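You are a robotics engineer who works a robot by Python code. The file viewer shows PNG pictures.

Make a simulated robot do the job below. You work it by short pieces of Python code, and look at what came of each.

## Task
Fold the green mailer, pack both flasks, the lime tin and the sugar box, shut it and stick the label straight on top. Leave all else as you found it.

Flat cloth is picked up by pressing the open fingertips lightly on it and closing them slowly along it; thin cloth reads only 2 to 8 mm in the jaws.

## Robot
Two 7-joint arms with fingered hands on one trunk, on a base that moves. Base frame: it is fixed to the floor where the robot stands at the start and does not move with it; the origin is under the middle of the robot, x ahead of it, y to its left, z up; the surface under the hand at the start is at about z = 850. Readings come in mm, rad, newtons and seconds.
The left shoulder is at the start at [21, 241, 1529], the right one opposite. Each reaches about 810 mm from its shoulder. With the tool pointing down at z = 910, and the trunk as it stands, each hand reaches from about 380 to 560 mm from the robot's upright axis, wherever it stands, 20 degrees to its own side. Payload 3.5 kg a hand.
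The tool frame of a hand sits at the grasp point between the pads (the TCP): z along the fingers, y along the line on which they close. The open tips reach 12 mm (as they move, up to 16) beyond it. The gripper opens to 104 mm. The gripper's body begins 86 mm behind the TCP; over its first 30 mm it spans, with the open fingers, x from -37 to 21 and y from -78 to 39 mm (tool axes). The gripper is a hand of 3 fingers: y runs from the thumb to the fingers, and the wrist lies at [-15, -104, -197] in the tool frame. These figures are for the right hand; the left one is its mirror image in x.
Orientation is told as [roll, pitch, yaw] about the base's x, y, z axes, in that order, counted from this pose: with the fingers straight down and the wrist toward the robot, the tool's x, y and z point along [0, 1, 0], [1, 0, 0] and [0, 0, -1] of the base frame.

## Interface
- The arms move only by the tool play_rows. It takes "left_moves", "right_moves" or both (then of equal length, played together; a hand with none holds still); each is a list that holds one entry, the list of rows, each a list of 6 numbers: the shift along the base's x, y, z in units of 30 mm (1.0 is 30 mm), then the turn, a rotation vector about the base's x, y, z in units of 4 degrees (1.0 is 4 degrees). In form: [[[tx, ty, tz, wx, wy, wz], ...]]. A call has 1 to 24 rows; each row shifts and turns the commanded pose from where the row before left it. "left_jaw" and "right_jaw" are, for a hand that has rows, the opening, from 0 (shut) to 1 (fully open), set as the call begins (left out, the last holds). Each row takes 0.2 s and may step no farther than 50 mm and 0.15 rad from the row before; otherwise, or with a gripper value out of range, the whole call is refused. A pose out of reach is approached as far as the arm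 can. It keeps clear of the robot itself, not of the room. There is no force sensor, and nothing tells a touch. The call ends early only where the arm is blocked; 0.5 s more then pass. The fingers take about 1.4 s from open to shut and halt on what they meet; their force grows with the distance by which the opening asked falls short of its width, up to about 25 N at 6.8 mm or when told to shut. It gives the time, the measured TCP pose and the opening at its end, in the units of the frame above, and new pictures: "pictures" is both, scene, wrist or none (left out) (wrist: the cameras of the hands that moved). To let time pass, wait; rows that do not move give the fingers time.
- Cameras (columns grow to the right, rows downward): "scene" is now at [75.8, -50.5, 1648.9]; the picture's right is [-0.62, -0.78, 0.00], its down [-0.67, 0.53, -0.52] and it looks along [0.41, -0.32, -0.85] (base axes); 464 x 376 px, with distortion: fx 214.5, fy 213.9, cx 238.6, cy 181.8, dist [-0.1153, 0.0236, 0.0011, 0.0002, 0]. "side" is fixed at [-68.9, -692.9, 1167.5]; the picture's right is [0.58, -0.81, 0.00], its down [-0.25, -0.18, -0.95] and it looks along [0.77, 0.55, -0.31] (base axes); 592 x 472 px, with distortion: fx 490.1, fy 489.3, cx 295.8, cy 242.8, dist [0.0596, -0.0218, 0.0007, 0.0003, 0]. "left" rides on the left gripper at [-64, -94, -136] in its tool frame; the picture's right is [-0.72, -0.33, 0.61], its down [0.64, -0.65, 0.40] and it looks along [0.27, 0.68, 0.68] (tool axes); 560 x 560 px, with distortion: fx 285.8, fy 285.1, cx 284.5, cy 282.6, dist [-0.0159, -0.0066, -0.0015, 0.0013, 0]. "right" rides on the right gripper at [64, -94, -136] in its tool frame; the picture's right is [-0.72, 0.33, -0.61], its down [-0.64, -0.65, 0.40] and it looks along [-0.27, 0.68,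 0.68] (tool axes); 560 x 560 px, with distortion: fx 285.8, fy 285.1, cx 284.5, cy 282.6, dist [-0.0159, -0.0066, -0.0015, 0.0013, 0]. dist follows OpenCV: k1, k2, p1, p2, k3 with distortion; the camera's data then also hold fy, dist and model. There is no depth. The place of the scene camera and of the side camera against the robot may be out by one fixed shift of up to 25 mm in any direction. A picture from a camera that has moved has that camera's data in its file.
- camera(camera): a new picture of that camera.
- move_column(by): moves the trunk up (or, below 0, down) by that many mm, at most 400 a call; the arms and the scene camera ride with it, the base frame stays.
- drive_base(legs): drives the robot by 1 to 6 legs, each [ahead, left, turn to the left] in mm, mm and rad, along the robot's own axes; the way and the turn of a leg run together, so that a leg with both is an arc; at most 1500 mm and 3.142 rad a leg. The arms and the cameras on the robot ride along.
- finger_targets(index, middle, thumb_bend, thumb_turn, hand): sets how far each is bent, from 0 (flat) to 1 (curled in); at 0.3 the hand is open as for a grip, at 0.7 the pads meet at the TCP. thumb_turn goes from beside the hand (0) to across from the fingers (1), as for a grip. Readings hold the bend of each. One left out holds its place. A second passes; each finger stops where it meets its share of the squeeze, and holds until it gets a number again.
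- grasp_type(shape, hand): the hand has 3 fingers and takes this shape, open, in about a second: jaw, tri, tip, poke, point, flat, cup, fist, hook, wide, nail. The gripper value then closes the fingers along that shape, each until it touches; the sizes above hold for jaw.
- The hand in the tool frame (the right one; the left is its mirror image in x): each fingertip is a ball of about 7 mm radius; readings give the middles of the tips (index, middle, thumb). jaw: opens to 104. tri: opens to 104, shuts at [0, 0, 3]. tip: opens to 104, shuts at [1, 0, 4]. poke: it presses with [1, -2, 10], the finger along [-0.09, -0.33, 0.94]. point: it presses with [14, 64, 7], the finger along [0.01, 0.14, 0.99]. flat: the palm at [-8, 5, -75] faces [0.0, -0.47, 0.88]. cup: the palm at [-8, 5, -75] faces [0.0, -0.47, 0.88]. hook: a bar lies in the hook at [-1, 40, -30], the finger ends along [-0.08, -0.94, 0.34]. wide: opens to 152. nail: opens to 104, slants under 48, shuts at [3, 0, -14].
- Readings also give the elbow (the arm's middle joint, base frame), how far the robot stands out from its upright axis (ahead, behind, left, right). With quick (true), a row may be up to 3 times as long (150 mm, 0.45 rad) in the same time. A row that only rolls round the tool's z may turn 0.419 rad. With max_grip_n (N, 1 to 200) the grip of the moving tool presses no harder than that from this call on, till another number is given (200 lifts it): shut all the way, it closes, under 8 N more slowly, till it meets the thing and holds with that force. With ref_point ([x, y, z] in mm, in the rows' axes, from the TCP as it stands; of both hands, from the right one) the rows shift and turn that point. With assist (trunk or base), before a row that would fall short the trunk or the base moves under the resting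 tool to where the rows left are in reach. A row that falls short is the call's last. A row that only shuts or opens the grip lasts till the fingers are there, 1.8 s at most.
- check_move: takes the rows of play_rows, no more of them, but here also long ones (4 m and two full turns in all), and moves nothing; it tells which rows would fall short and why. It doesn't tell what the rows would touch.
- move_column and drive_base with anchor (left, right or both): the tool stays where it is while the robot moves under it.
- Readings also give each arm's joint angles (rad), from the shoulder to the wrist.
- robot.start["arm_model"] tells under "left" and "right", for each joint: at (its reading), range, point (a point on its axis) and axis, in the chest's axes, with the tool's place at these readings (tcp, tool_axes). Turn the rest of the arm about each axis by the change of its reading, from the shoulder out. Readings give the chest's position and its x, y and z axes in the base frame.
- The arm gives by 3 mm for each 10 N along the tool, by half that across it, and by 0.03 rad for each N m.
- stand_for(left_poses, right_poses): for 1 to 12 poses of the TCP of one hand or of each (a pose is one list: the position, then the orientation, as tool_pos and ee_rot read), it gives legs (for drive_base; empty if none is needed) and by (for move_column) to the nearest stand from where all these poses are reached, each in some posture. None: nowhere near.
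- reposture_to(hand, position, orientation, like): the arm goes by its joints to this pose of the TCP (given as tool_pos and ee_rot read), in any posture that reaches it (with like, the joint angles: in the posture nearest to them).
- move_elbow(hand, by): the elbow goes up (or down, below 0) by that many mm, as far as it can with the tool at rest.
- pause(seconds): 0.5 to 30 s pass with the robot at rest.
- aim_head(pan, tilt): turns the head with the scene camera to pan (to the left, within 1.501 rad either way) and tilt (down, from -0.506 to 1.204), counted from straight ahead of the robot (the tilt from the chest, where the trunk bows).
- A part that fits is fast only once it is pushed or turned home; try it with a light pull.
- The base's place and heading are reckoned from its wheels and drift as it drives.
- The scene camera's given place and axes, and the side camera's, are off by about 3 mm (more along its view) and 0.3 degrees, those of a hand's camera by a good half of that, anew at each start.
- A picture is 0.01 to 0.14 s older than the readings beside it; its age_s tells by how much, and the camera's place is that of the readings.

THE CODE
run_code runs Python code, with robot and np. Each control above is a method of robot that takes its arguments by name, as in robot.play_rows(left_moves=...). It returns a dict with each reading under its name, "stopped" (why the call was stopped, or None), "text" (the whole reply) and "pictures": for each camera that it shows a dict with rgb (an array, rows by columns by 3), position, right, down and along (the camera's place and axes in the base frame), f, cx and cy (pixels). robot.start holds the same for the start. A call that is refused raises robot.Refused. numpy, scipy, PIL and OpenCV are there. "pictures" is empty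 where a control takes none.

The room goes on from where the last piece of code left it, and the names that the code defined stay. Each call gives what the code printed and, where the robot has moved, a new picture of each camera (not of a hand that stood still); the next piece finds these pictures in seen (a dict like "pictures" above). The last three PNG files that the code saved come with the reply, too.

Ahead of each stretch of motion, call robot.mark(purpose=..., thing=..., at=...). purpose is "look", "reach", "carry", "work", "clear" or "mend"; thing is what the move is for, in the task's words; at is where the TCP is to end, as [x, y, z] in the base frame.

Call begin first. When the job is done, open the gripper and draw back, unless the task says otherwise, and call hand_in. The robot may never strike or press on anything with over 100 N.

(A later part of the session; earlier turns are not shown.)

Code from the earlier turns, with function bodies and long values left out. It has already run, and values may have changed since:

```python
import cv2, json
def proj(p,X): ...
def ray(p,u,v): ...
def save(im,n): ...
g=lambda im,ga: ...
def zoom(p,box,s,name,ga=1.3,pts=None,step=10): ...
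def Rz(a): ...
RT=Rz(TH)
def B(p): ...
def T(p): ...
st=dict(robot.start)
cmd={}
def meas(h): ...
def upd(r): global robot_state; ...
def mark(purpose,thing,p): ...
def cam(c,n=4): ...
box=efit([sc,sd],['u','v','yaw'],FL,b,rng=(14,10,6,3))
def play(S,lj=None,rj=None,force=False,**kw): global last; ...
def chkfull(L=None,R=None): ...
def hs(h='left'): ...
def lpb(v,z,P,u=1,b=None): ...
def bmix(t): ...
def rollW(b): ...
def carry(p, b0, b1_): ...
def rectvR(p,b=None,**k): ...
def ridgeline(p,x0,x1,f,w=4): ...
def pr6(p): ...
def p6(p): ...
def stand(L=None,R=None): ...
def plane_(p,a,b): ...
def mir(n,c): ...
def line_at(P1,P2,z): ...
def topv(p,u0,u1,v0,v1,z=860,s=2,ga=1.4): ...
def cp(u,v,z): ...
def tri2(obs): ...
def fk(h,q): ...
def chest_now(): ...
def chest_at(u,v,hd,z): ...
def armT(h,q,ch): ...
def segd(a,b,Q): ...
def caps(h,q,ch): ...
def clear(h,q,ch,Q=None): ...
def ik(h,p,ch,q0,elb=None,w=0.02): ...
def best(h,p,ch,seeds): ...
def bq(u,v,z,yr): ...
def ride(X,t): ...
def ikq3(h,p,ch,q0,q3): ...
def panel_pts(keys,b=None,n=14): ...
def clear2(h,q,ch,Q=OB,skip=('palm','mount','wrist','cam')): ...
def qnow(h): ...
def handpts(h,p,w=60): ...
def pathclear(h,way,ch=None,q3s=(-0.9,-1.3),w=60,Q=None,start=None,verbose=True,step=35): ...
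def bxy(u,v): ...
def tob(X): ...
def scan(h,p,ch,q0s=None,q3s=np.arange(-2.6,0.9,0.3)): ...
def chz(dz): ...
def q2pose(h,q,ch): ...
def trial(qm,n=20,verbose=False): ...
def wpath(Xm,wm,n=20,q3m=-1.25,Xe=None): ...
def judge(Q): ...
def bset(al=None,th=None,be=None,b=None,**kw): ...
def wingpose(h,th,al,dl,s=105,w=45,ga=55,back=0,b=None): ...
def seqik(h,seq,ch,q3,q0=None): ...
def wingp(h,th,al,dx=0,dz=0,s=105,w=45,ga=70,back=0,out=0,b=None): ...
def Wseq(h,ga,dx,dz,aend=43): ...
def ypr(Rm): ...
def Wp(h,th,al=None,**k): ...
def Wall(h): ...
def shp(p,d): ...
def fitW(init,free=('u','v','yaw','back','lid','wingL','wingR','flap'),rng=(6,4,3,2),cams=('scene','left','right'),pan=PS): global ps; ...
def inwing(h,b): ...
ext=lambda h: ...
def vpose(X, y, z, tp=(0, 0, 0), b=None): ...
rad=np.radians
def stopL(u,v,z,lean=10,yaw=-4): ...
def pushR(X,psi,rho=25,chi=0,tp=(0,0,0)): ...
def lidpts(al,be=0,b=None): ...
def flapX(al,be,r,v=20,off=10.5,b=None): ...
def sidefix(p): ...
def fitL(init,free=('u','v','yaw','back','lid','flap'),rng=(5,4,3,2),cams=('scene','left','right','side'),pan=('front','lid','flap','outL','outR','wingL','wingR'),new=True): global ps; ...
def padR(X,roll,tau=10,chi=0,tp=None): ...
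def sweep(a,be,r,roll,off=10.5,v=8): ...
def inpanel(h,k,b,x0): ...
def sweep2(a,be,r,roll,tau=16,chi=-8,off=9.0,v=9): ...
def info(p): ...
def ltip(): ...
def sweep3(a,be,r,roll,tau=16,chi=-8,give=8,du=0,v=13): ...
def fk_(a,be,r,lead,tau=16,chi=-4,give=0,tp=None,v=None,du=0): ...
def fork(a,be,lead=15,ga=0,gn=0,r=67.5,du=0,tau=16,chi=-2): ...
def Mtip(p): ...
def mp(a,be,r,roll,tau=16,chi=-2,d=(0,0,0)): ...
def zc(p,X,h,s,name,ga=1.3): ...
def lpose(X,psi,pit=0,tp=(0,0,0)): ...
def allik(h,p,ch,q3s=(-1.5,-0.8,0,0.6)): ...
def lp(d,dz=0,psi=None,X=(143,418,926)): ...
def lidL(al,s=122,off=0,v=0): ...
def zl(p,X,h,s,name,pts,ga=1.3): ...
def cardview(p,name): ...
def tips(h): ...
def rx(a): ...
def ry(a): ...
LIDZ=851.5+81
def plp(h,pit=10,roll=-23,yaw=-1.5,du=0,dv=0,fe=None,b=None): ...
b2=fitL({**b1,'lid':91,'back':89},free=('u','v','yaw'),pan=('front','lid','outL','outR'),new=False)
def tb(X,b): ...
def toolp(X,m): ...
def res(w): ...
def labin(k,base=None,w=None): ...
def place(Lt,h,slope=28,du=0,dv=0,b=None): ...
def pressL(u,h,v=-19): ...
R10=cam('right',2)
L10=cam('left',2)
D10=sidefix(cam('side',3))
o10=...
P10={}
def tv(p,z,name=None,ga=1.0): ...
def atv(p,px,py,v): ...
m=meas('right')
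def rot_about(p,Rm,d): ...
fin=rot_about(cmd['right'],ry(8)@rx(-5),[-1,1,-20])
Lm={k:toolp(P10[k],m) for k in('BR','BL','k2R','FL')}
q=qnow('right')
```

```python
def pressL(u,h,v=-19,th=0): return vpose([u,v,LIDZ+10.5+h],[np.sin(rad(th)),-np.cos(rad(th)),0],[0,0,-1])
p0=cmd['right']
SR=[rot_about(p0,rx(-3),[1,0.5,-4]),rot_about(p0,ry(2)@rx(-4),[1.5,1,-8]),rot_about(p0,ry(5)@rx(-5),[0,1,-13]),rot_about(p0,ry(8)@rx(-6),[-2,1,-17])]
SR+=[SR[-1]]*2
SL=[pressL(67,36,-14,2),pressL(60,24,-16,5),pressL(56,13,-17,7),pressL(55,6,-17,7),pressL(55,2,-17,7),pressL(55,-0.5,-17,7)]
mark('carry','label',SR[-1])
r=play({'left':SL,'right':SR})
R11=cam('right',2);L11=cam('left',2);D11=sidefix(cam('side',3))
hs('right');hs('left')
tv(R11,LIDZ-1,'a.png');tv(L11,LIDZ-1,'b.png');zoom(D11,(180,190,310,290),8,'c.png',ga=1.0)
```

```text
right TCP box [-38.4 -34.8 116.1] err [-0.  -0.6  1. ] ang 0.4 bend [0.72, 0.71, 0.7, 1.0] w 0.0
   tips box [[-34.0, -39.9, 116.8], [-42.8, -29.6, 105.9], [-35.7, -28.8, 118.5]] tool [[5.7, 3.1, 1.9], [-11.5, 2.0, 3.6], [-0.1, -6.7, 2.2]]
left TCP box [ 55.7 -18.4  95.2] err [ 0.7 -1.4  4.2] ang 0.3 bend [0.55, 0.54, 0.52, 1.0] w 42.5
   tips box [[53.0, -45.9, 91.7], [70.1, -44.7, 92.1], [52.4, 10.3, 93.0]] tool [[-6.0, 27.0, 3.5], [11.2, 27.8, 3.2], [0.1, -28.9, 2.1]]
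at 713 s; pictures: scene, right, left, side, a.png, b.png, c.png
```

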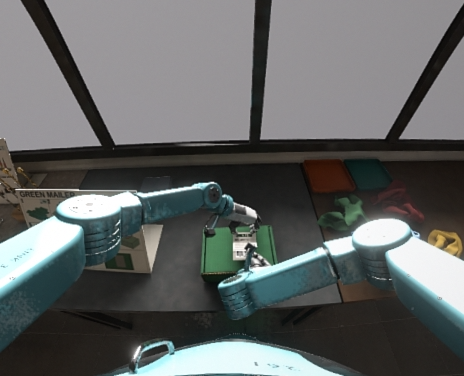

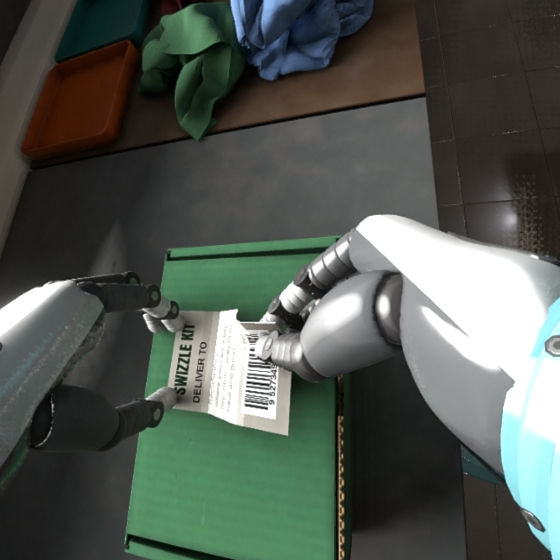

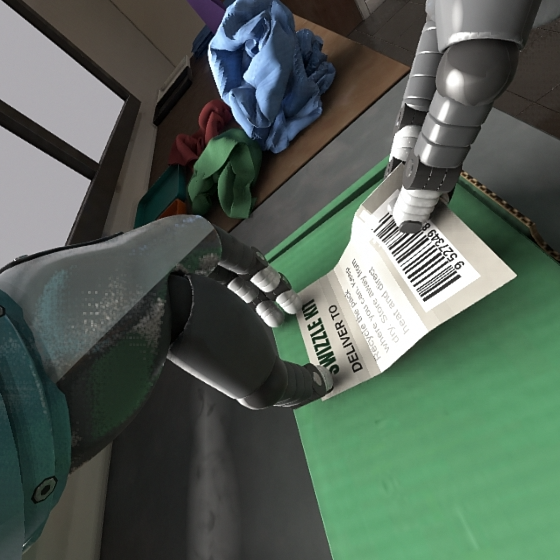

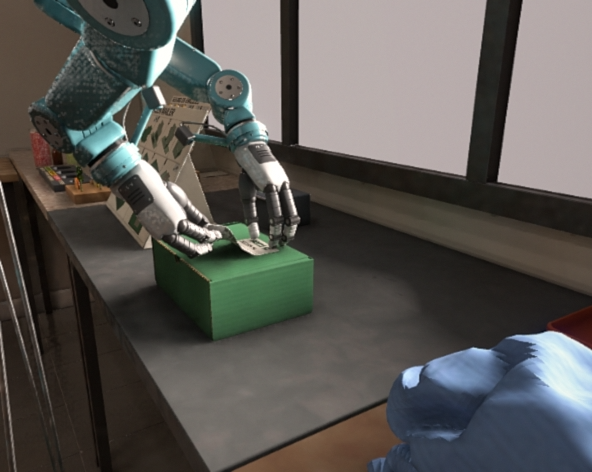

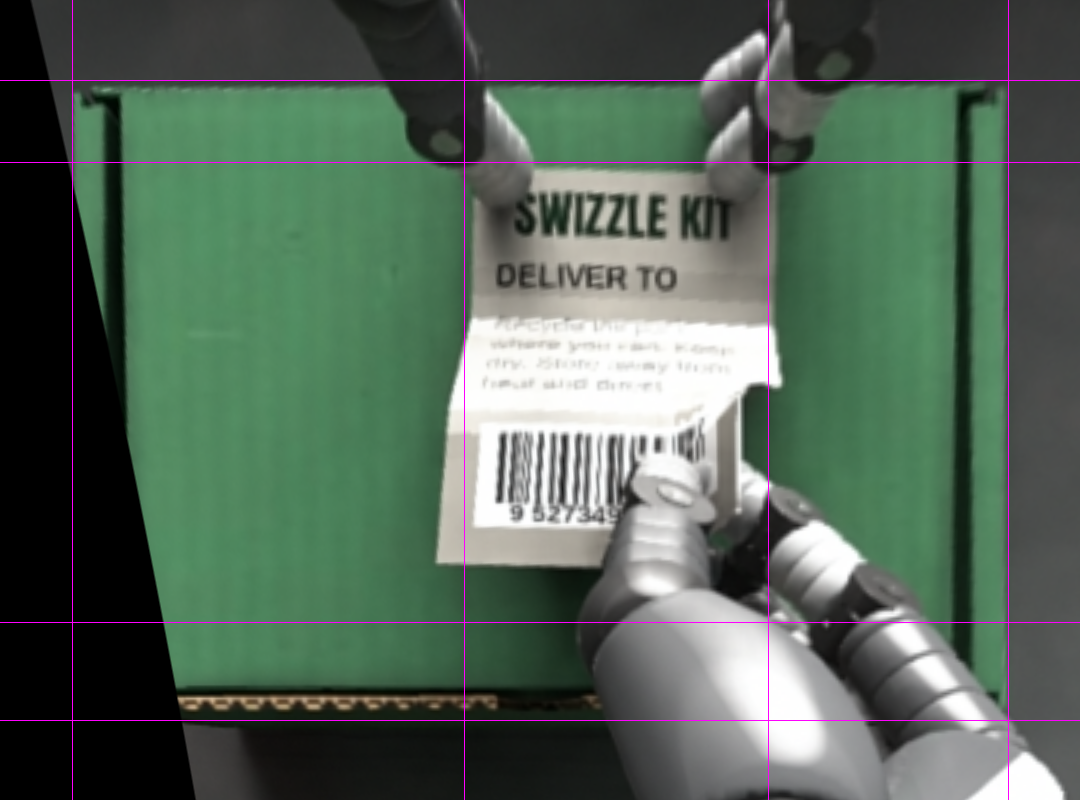

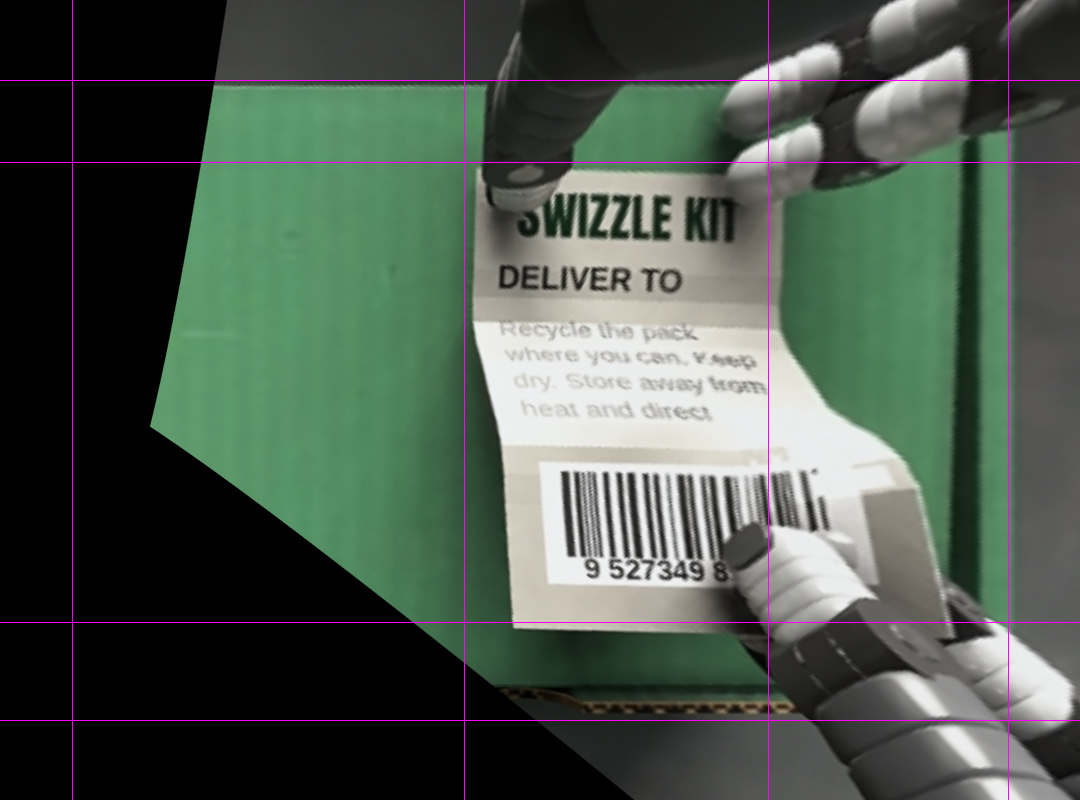

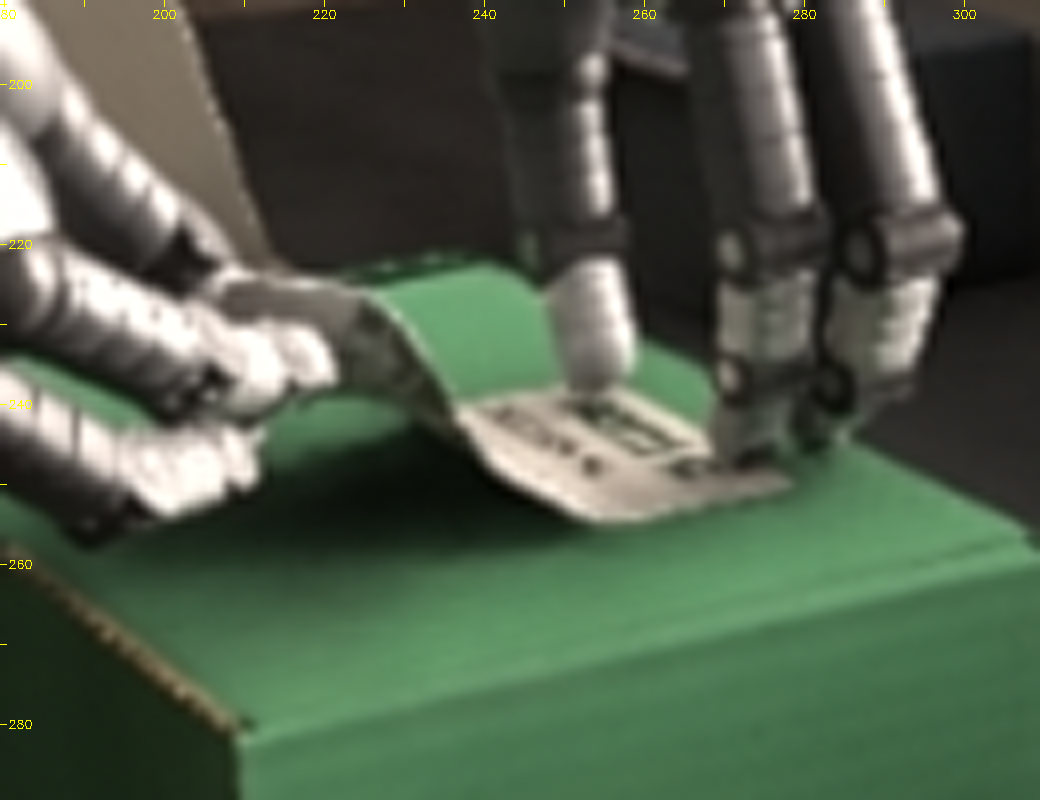

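```python
p0=cmd['right']
SR=[shp(p0,d) for d in([0,0,1],[-2,0,2],[-9,-4,3],[-19,-12,3],[-30,-24,4],[-38,-45,10],[-42,-75,25])]
print(chkfull(R=SR))
mark('clear','label',SR[-1])
r=play({'right':SR},rj=0.16)
R12=cam('right',3);L12=cam('left',3);D12=sidefix(cam('side',4))
hs('right');hs('left')
tv(R12,LIDZ-1,'a.png');tv(L12,LIDZ-1,'b.png');zoom(D12,(180,190,310,290),8,'c.png',ga=1.0)
```

```text
every row is in reach
right TCP box [ -84.6 -112.1  140.3] err [-3.6 -3.2  0.2] ang 0.1 bend [0.59, 0.64, 0.63, 1.0] w 19.5
   tips box [[-81.0, -130.4, 130.7], [-90.2, -117.7, 123.7], [-79.7, -97.7, 147.1]] tool [[5.8, 19.7, 3.9], [-10.6, 14.6, 3.8], [-0.4, -16.3, 3.4]]
left TCP box [ 54.5 -18.5  93.5] err [-0.5 -1.5  2.5] ang 0.2 bend [0.54, 0.54, 0.54, 1.0] w 42.4
   tips box [[51.8, -46.1, 90.1], [69.0, -44.8, 90.4], [51.1, 10.1, 91.3]] tool [[-6.0, 27.0, 3.5], [11.2, 27.8, 3.2], [0.1, -28.9, 2.1]]
at 716 s; pictures: scene, right, side, a.png, b.png, c.png
```

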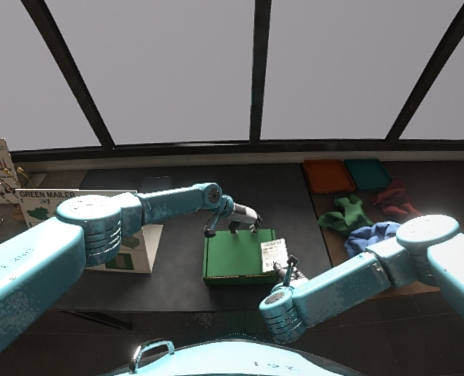

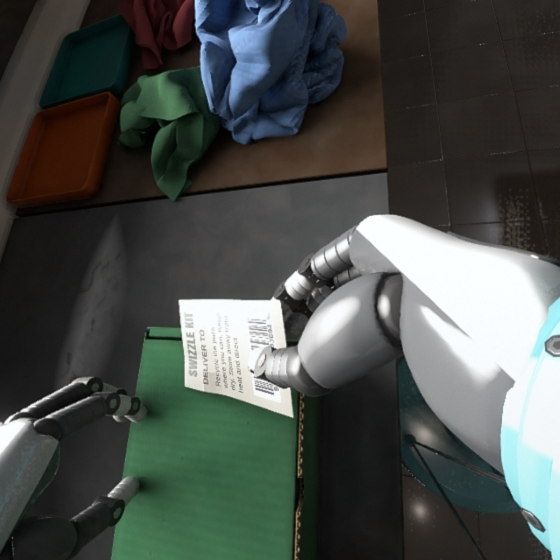

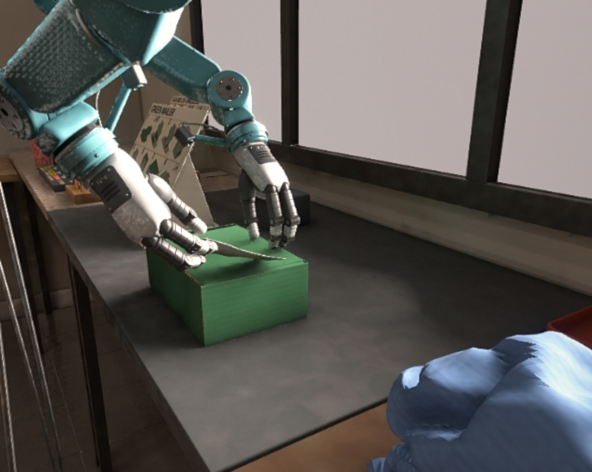

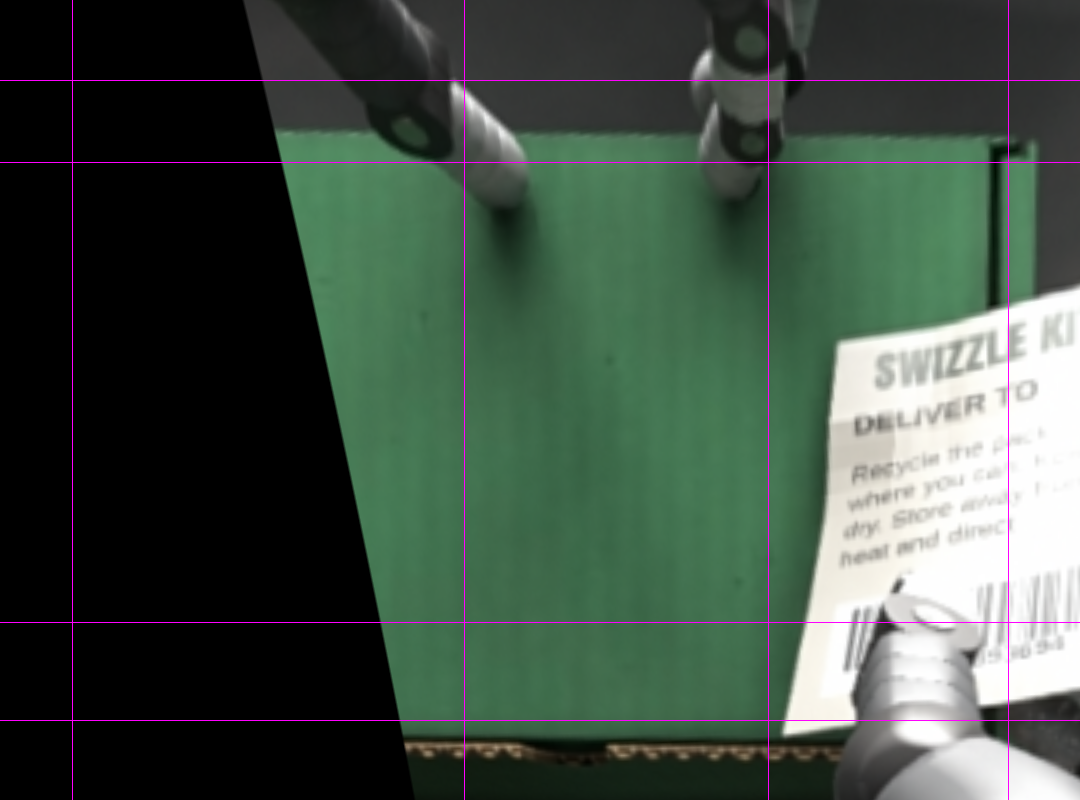

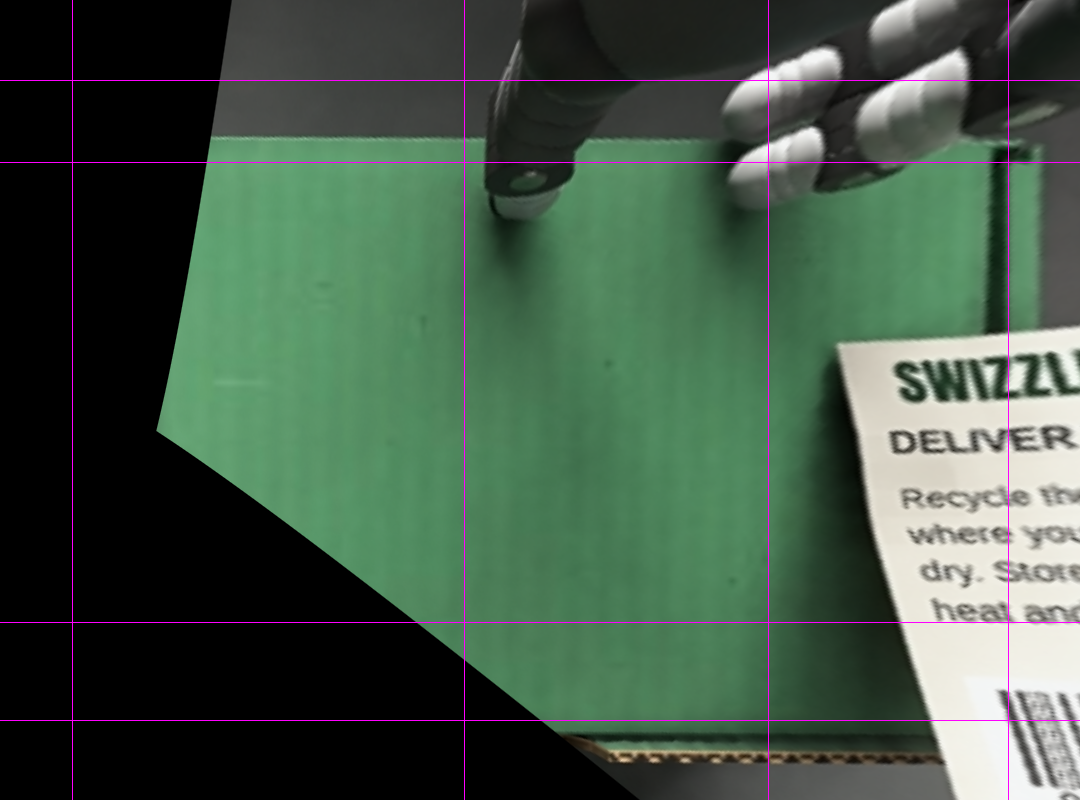

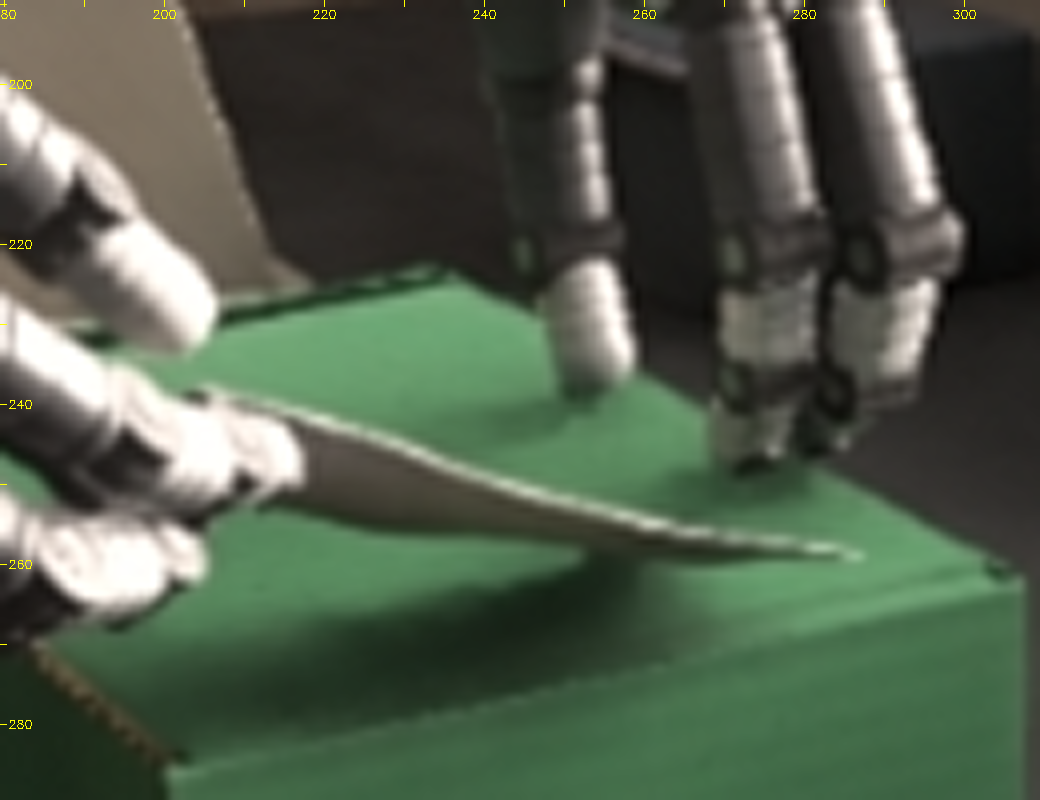

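```python
zoom(R12,(160,270,330,440),6,'a.png',ga=0.9,pts=np.array([B(x) for x in tips('right')]))
zoom(L12,(300,100,560,360),4,'b.png',ga=1.0,pts=np.array([B(x) for x in tips('right')]))
S12=cam('scene',4);zoom(S12,(235,215,315,295),12,'c.png',ga=1.0)
ps={'right':R12,'left':L12,'side':D12,'scene':S12}
b4=fitL({**b2,'u':-76.5,'v':92,'yaw':0.3},free=('u','v','yaw'),pan=('front','lid','outL','outR'),new=False,cams=('right','left','scene','side'))
b5=fitL(b4,free=('u','v','yaw'),pan=('front','lid','outL','outR'),new=False,cams=('right','left'))
print(st['t'])
```

```text
{'u': np.float64(-77.5), 'v': np.float64(92.0), 'yaw': np.float64(-0.3)} n [45, 31, 171, 108] med 0.58
alpha 0
{'u': np.float64(-77.6), 'v': np.float64(90.2), 'yaw': np.float64(-0.4)} n [51, 31] med 0.71
alpha 0
715.2
at 716 s; pictures: a.png, b.png, c.png
```

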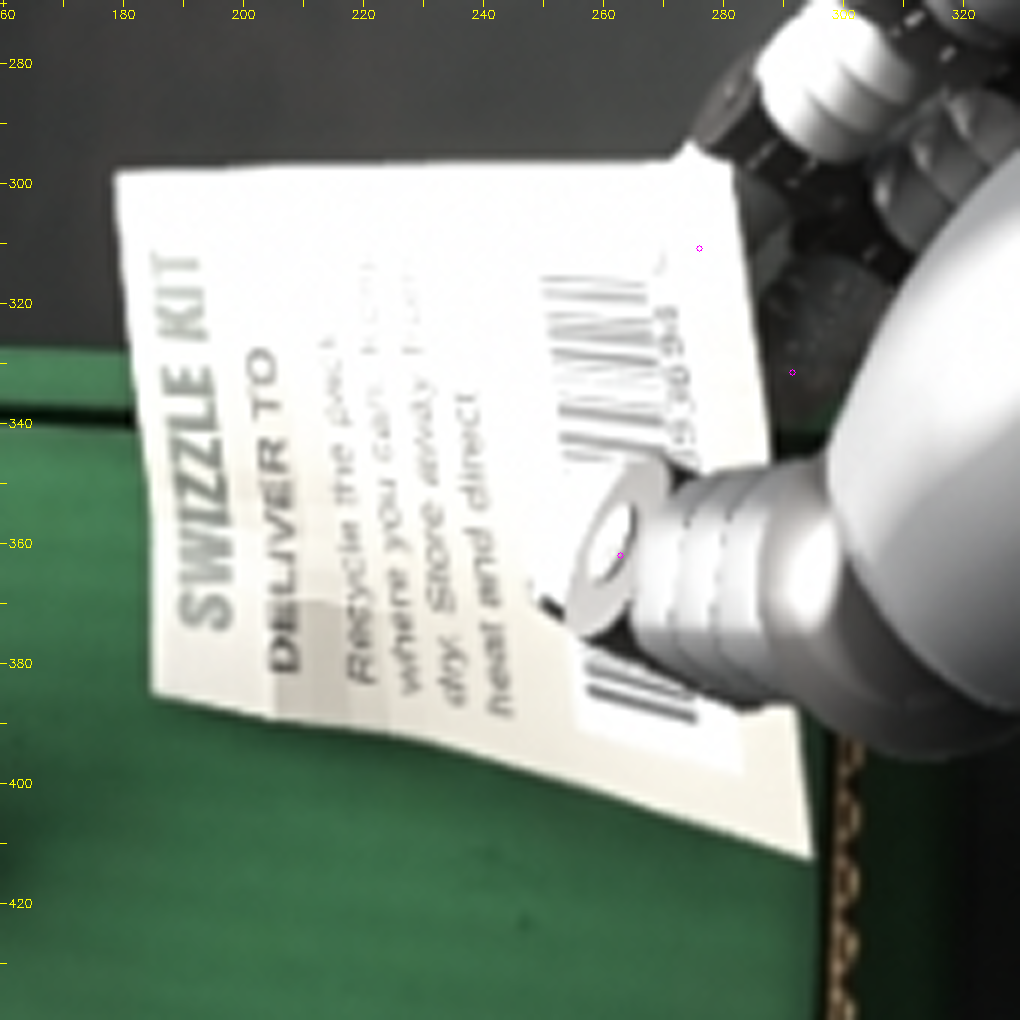

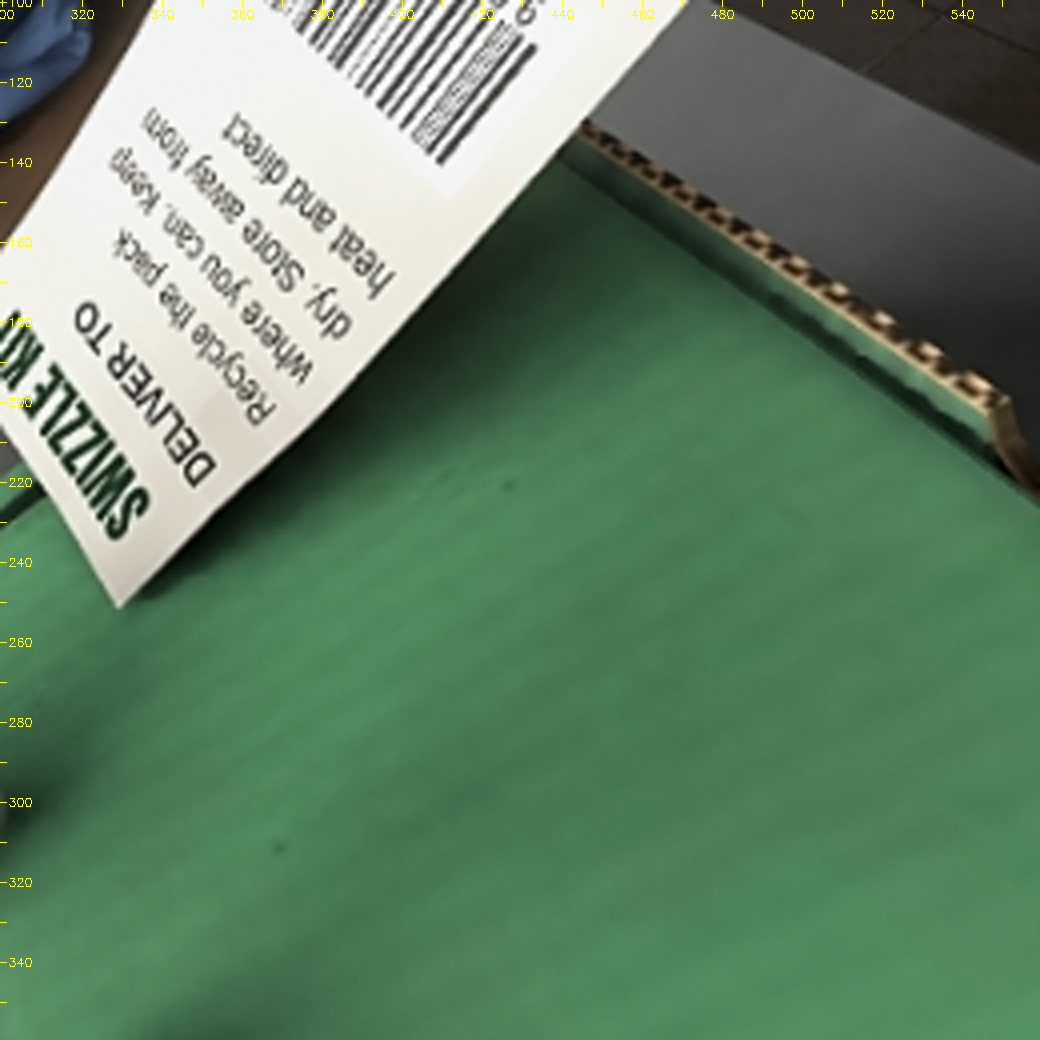

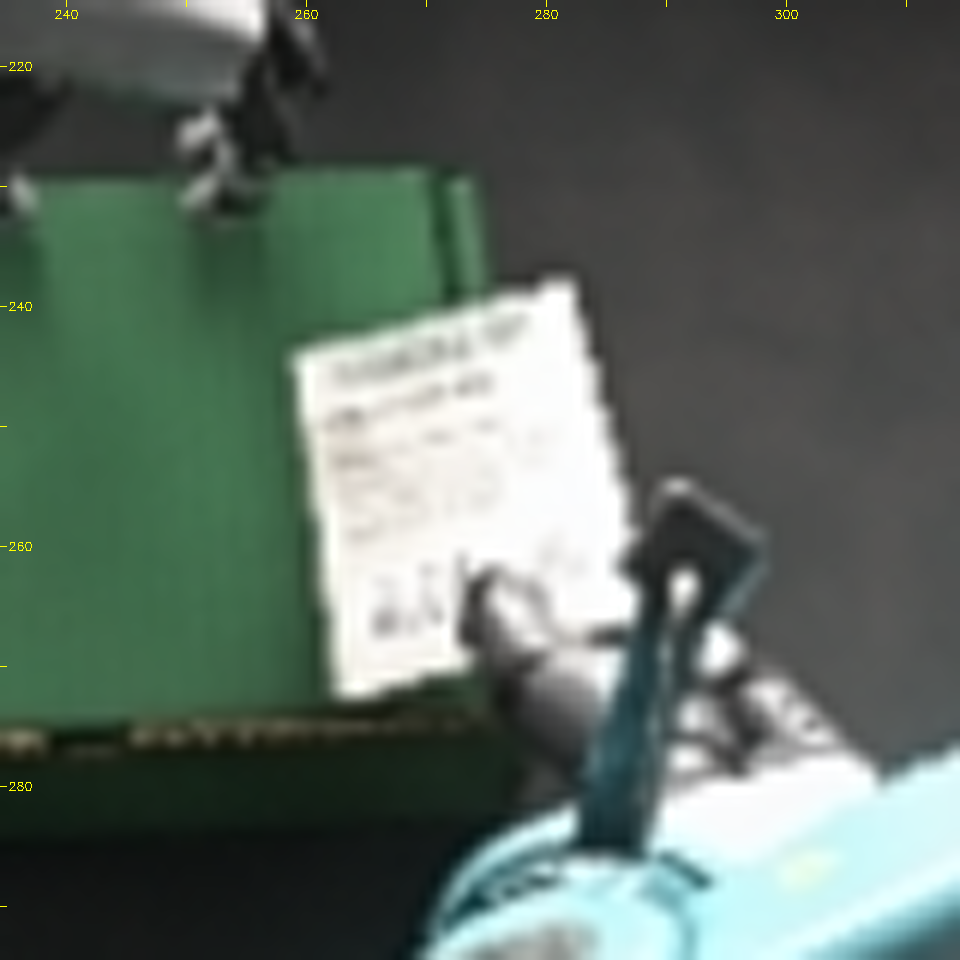

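```python
box.update(u=-77.5,v=91.0,yaw=-0.3)
zoom(L12,(240,0,560,300),3,'a.png',ga=1.0,pts=np.array([B(x) for x in tips('right')]))
o12={'BR':[(R12,178.3,298),(D12,287.5,259),(S12,282,237.3)],'BL':[(R12,184.6,385),(L12,329.3,251.3)],'FL':[(R12,295,412.5),(S12,262.5,273)],'FR':[(R12,281,296.5),(D12,204,238)]}
for k,o in o12.items():
    X,e=tri2(o);print(k,np.round(tb(X,box),1),e)
hs('right')
D12b=sidefix(cam('side',10));zoom(D12b,(170,215,300,280),9,'b.png',ga=1.1,pts=np.array([B(x) for x in tips('right')]))
```

```text
BR [  34.  -134.1  102.4] [[-3.4, 4.7], [1.1, -0.1], [1.2, 1.0]]
BL [ 28.1 -65.9  80.3] [[0.3, 0.1], [-0.5, 0.0]]
FL [-73.6 -56.8  99.9] [[-1.5, 0.3], [0.1, 0.3]]
FR [ -74.4 -129.1  147.1] [[0.7, 0.2], [0.4, -0.2]]
right TCP box [ -70.1 -104.9  140.3] err [-3.5 -3.3  0.2] ang 0.1 bend [0.59, 0.64, 0.63, 1.0] w 19.5
   tips box [[-66.2, -123.1, 130.7], [-75.6, -110.6, 123.7], [-65.4, -90.5, 147.1]] tool [[5.8, 19.7, 3.9], [-10.6, 14.6, 3.8], [-0.4, -16.3, 3.4]]
at 716 s; pictures: a.png, b.png
```

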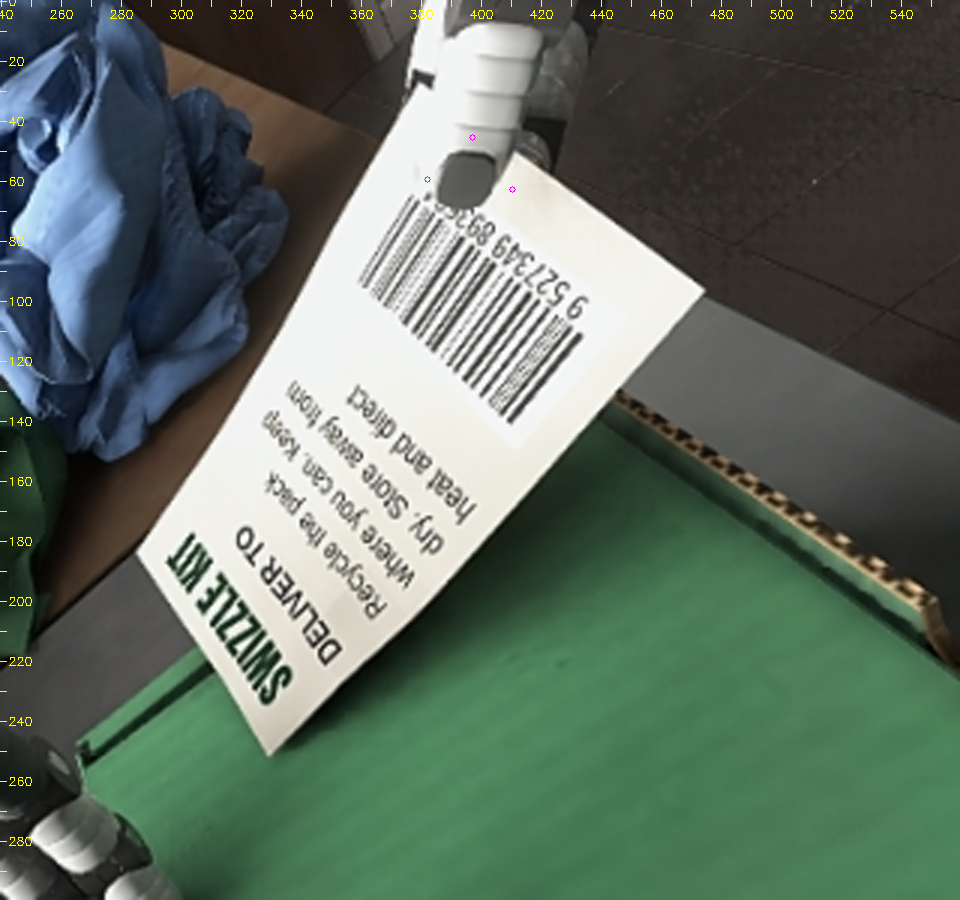

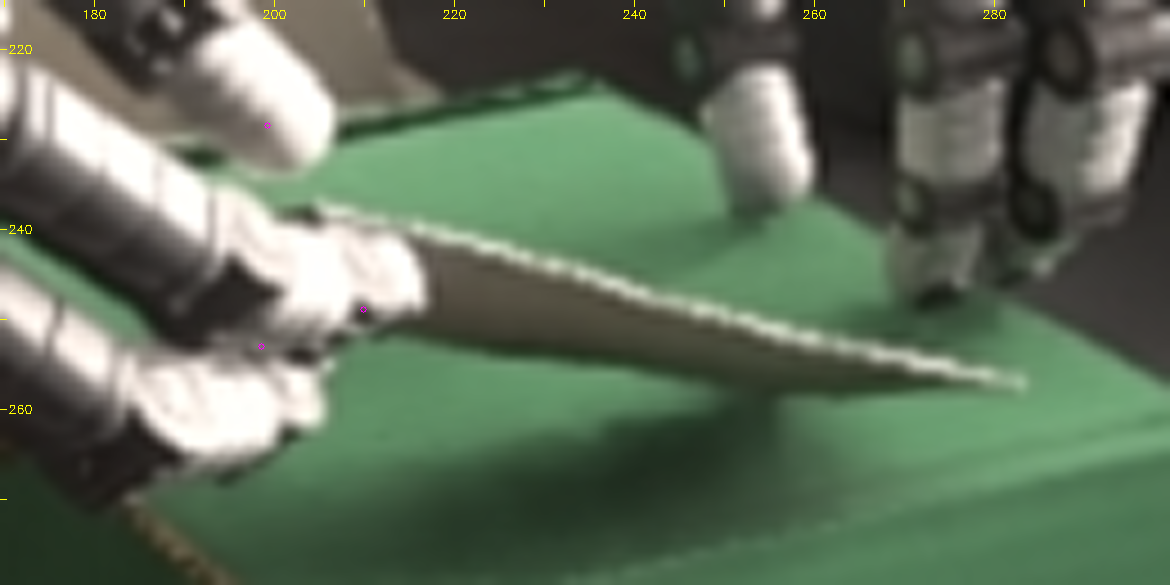

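```python
R13=cam('right',2);L13=cam('left',2)
save(np.hstack([zoom(R12,(160,270,330,440),3,None,ga=0.9),zoom(R13,(160,270,330,440),3,None,ga=0.9)]),'a.png')
zoom(L13,(240,0,500,300),4,'b.png',ga=1.0)
zoom(R13,(160,270,330,440),6,'c.png',ga=0.9,pts=np.array([B(x) for x in tips('right')]))
```

```text
at 716 s; pictures: a.png, b.png, c.png
```

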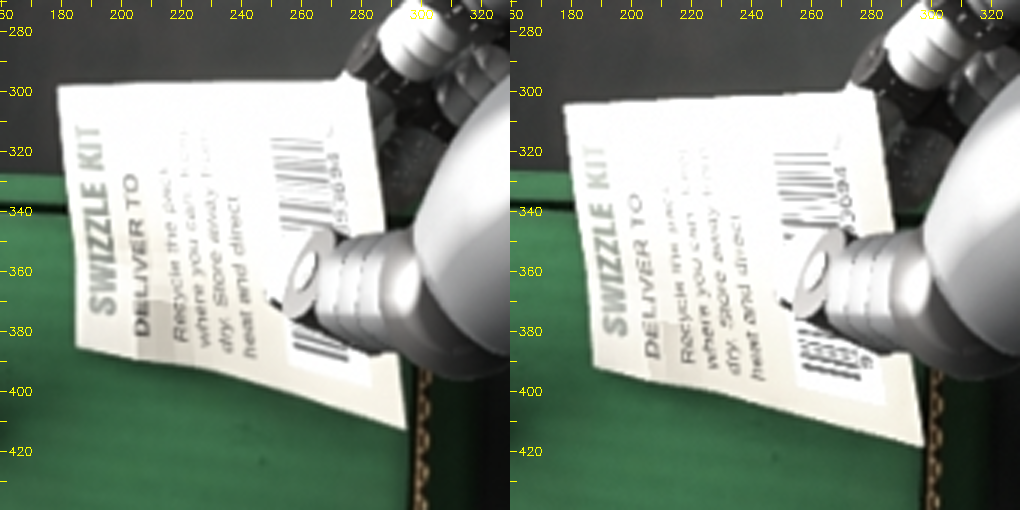

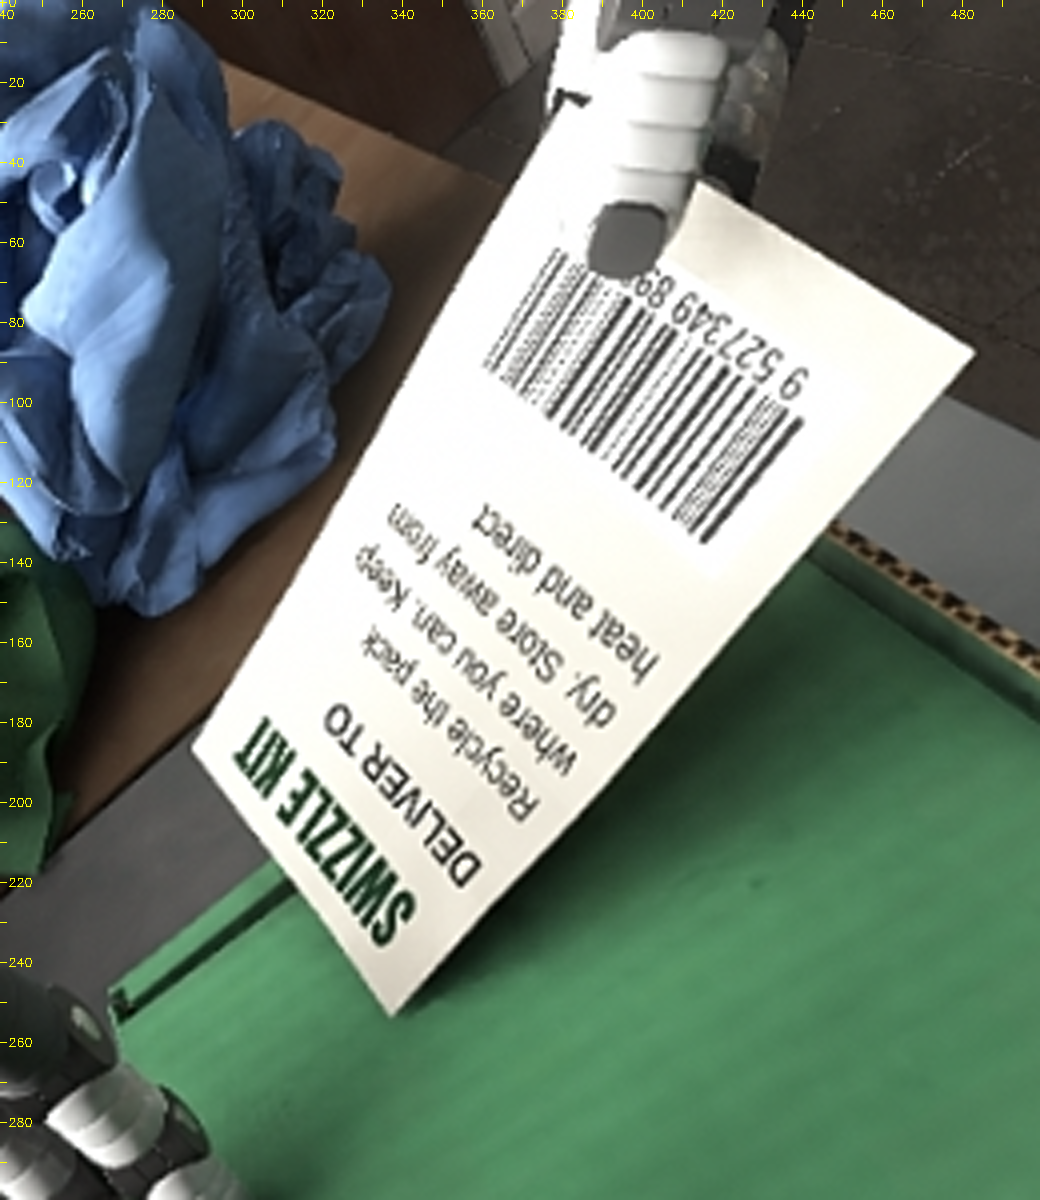

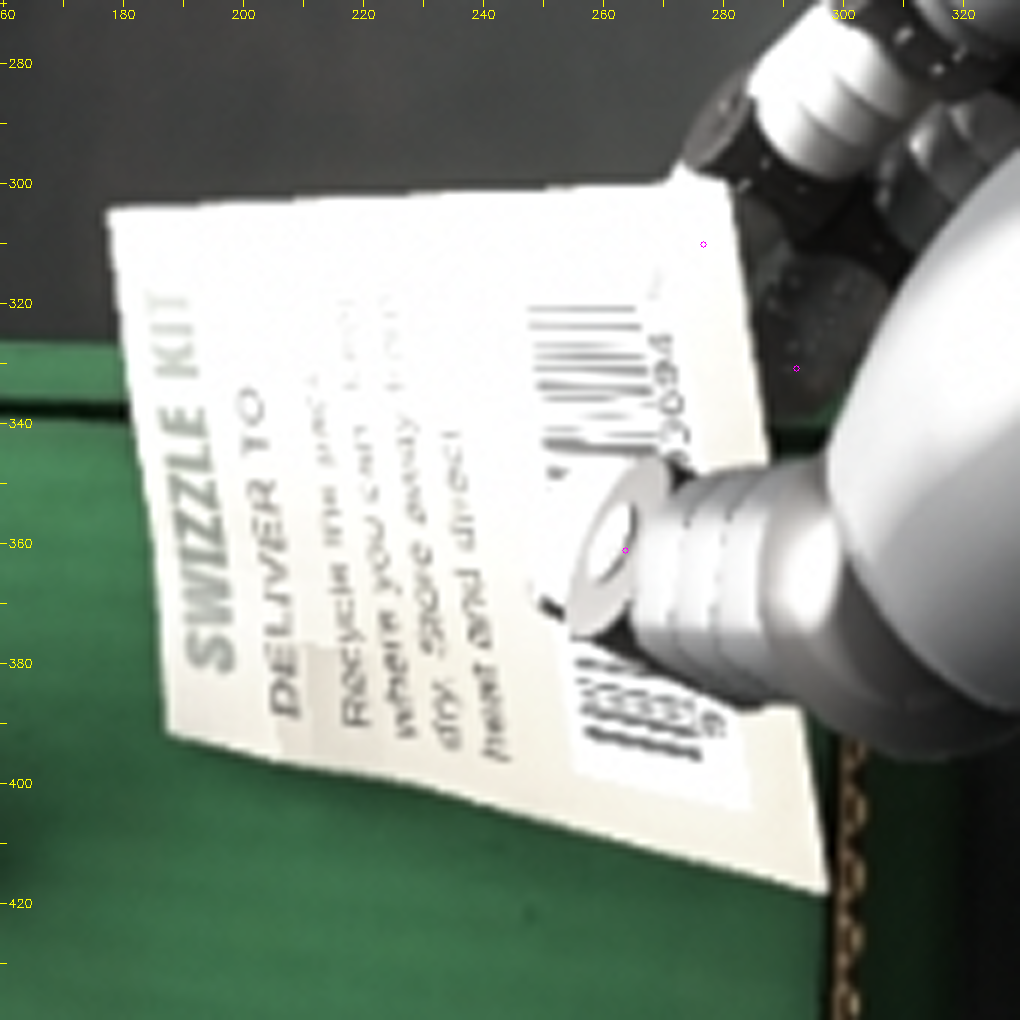

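```python
upd(robot.pause(seconds=0.5));R14=cam('right',2);L14=cam('left',2)
print(np.abs(R14['rgb'].astype(float)-R13['rgb'].astype(float)).mean(2)[280:430,170:300].max())
save(np.hstack([zoom(R13,(160,270,330,440),3,None,ga=0.9),zoom(R14,(160,270,330,440),3,None,ga=0.9)]),'a.png')
o13={'BR':[(R13,177.2,304.3),(L13,287.3,186.8)],'BL':[(R13,187.2,391.8),(L13,338.3,253.8)],'FL':[(R13,297.5,418.7),(L13,483.5,87.8)],'FR':[(R13,280.3,299.5),(D12b,204.5,237.3)]}
m=meas('right');L13t={}
for k,o in o13.items():
    X,e=tri2(o);L13t[k]=toolp(X,m);print(k,np.round(tb(X,box),1),e,np.round(L13t[k],1))
hs('right')
for a,b in(('BR','BL'),('FR','FL'),('FL','BL'),('FR','BR')):
    d=RT.T@m[1]@(L13t[b]-L13t[a]);print(a,b,np.round(d,1),round(np.linalg.norm(d),1))
```

```text
174.16666666666666
BR [  31.6 -132.1  102.8] [[-0.0, 0.0], [-0.0, 0.0]] [53.1 29.9 93.1]
BL [ 25.  -60.   80.7] [[0.4, 0.2], [-0.5, 0.0]] [ -1.  -16.3 118.9]
FL [-80.6 -56.6 120.2] [[-0.1, -0.0], [0.1, -0.0]] [-43.4 -26.1  14.8]
FR [ -73.3 -126.9  147. ] [[0.1, 0.1], [0.1, -0.0]] [ 13.1  15.9 -12.6]
right TCP box [ -69.3 -104.   140.6] err [-2.7 -2.3  0.5] ang 0.1 bend [0.62, 0.64, 0.63, 1.0] w 17.8
   tips box [[-65.3, -119.9, 131.6], [-74.8, -109.6, 124.0], [-64.6, -89.5, 147.4]] tool [[5.1, 17.5, 4.2], [-10.6, 14.6, 3.8], [-0.4, -16.3, 3.4]]
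BR BL [ -6.2  72.2 -22.1] 75.8
FR FL [ -6.9  70.3 -26.8] 75.6
FL BL [105.6  -3.9 -39.5] 112.8
FR BR [104.9  -5.8 -44.2] 114.0
at 717 s; pictures: scene, side, a.png
```

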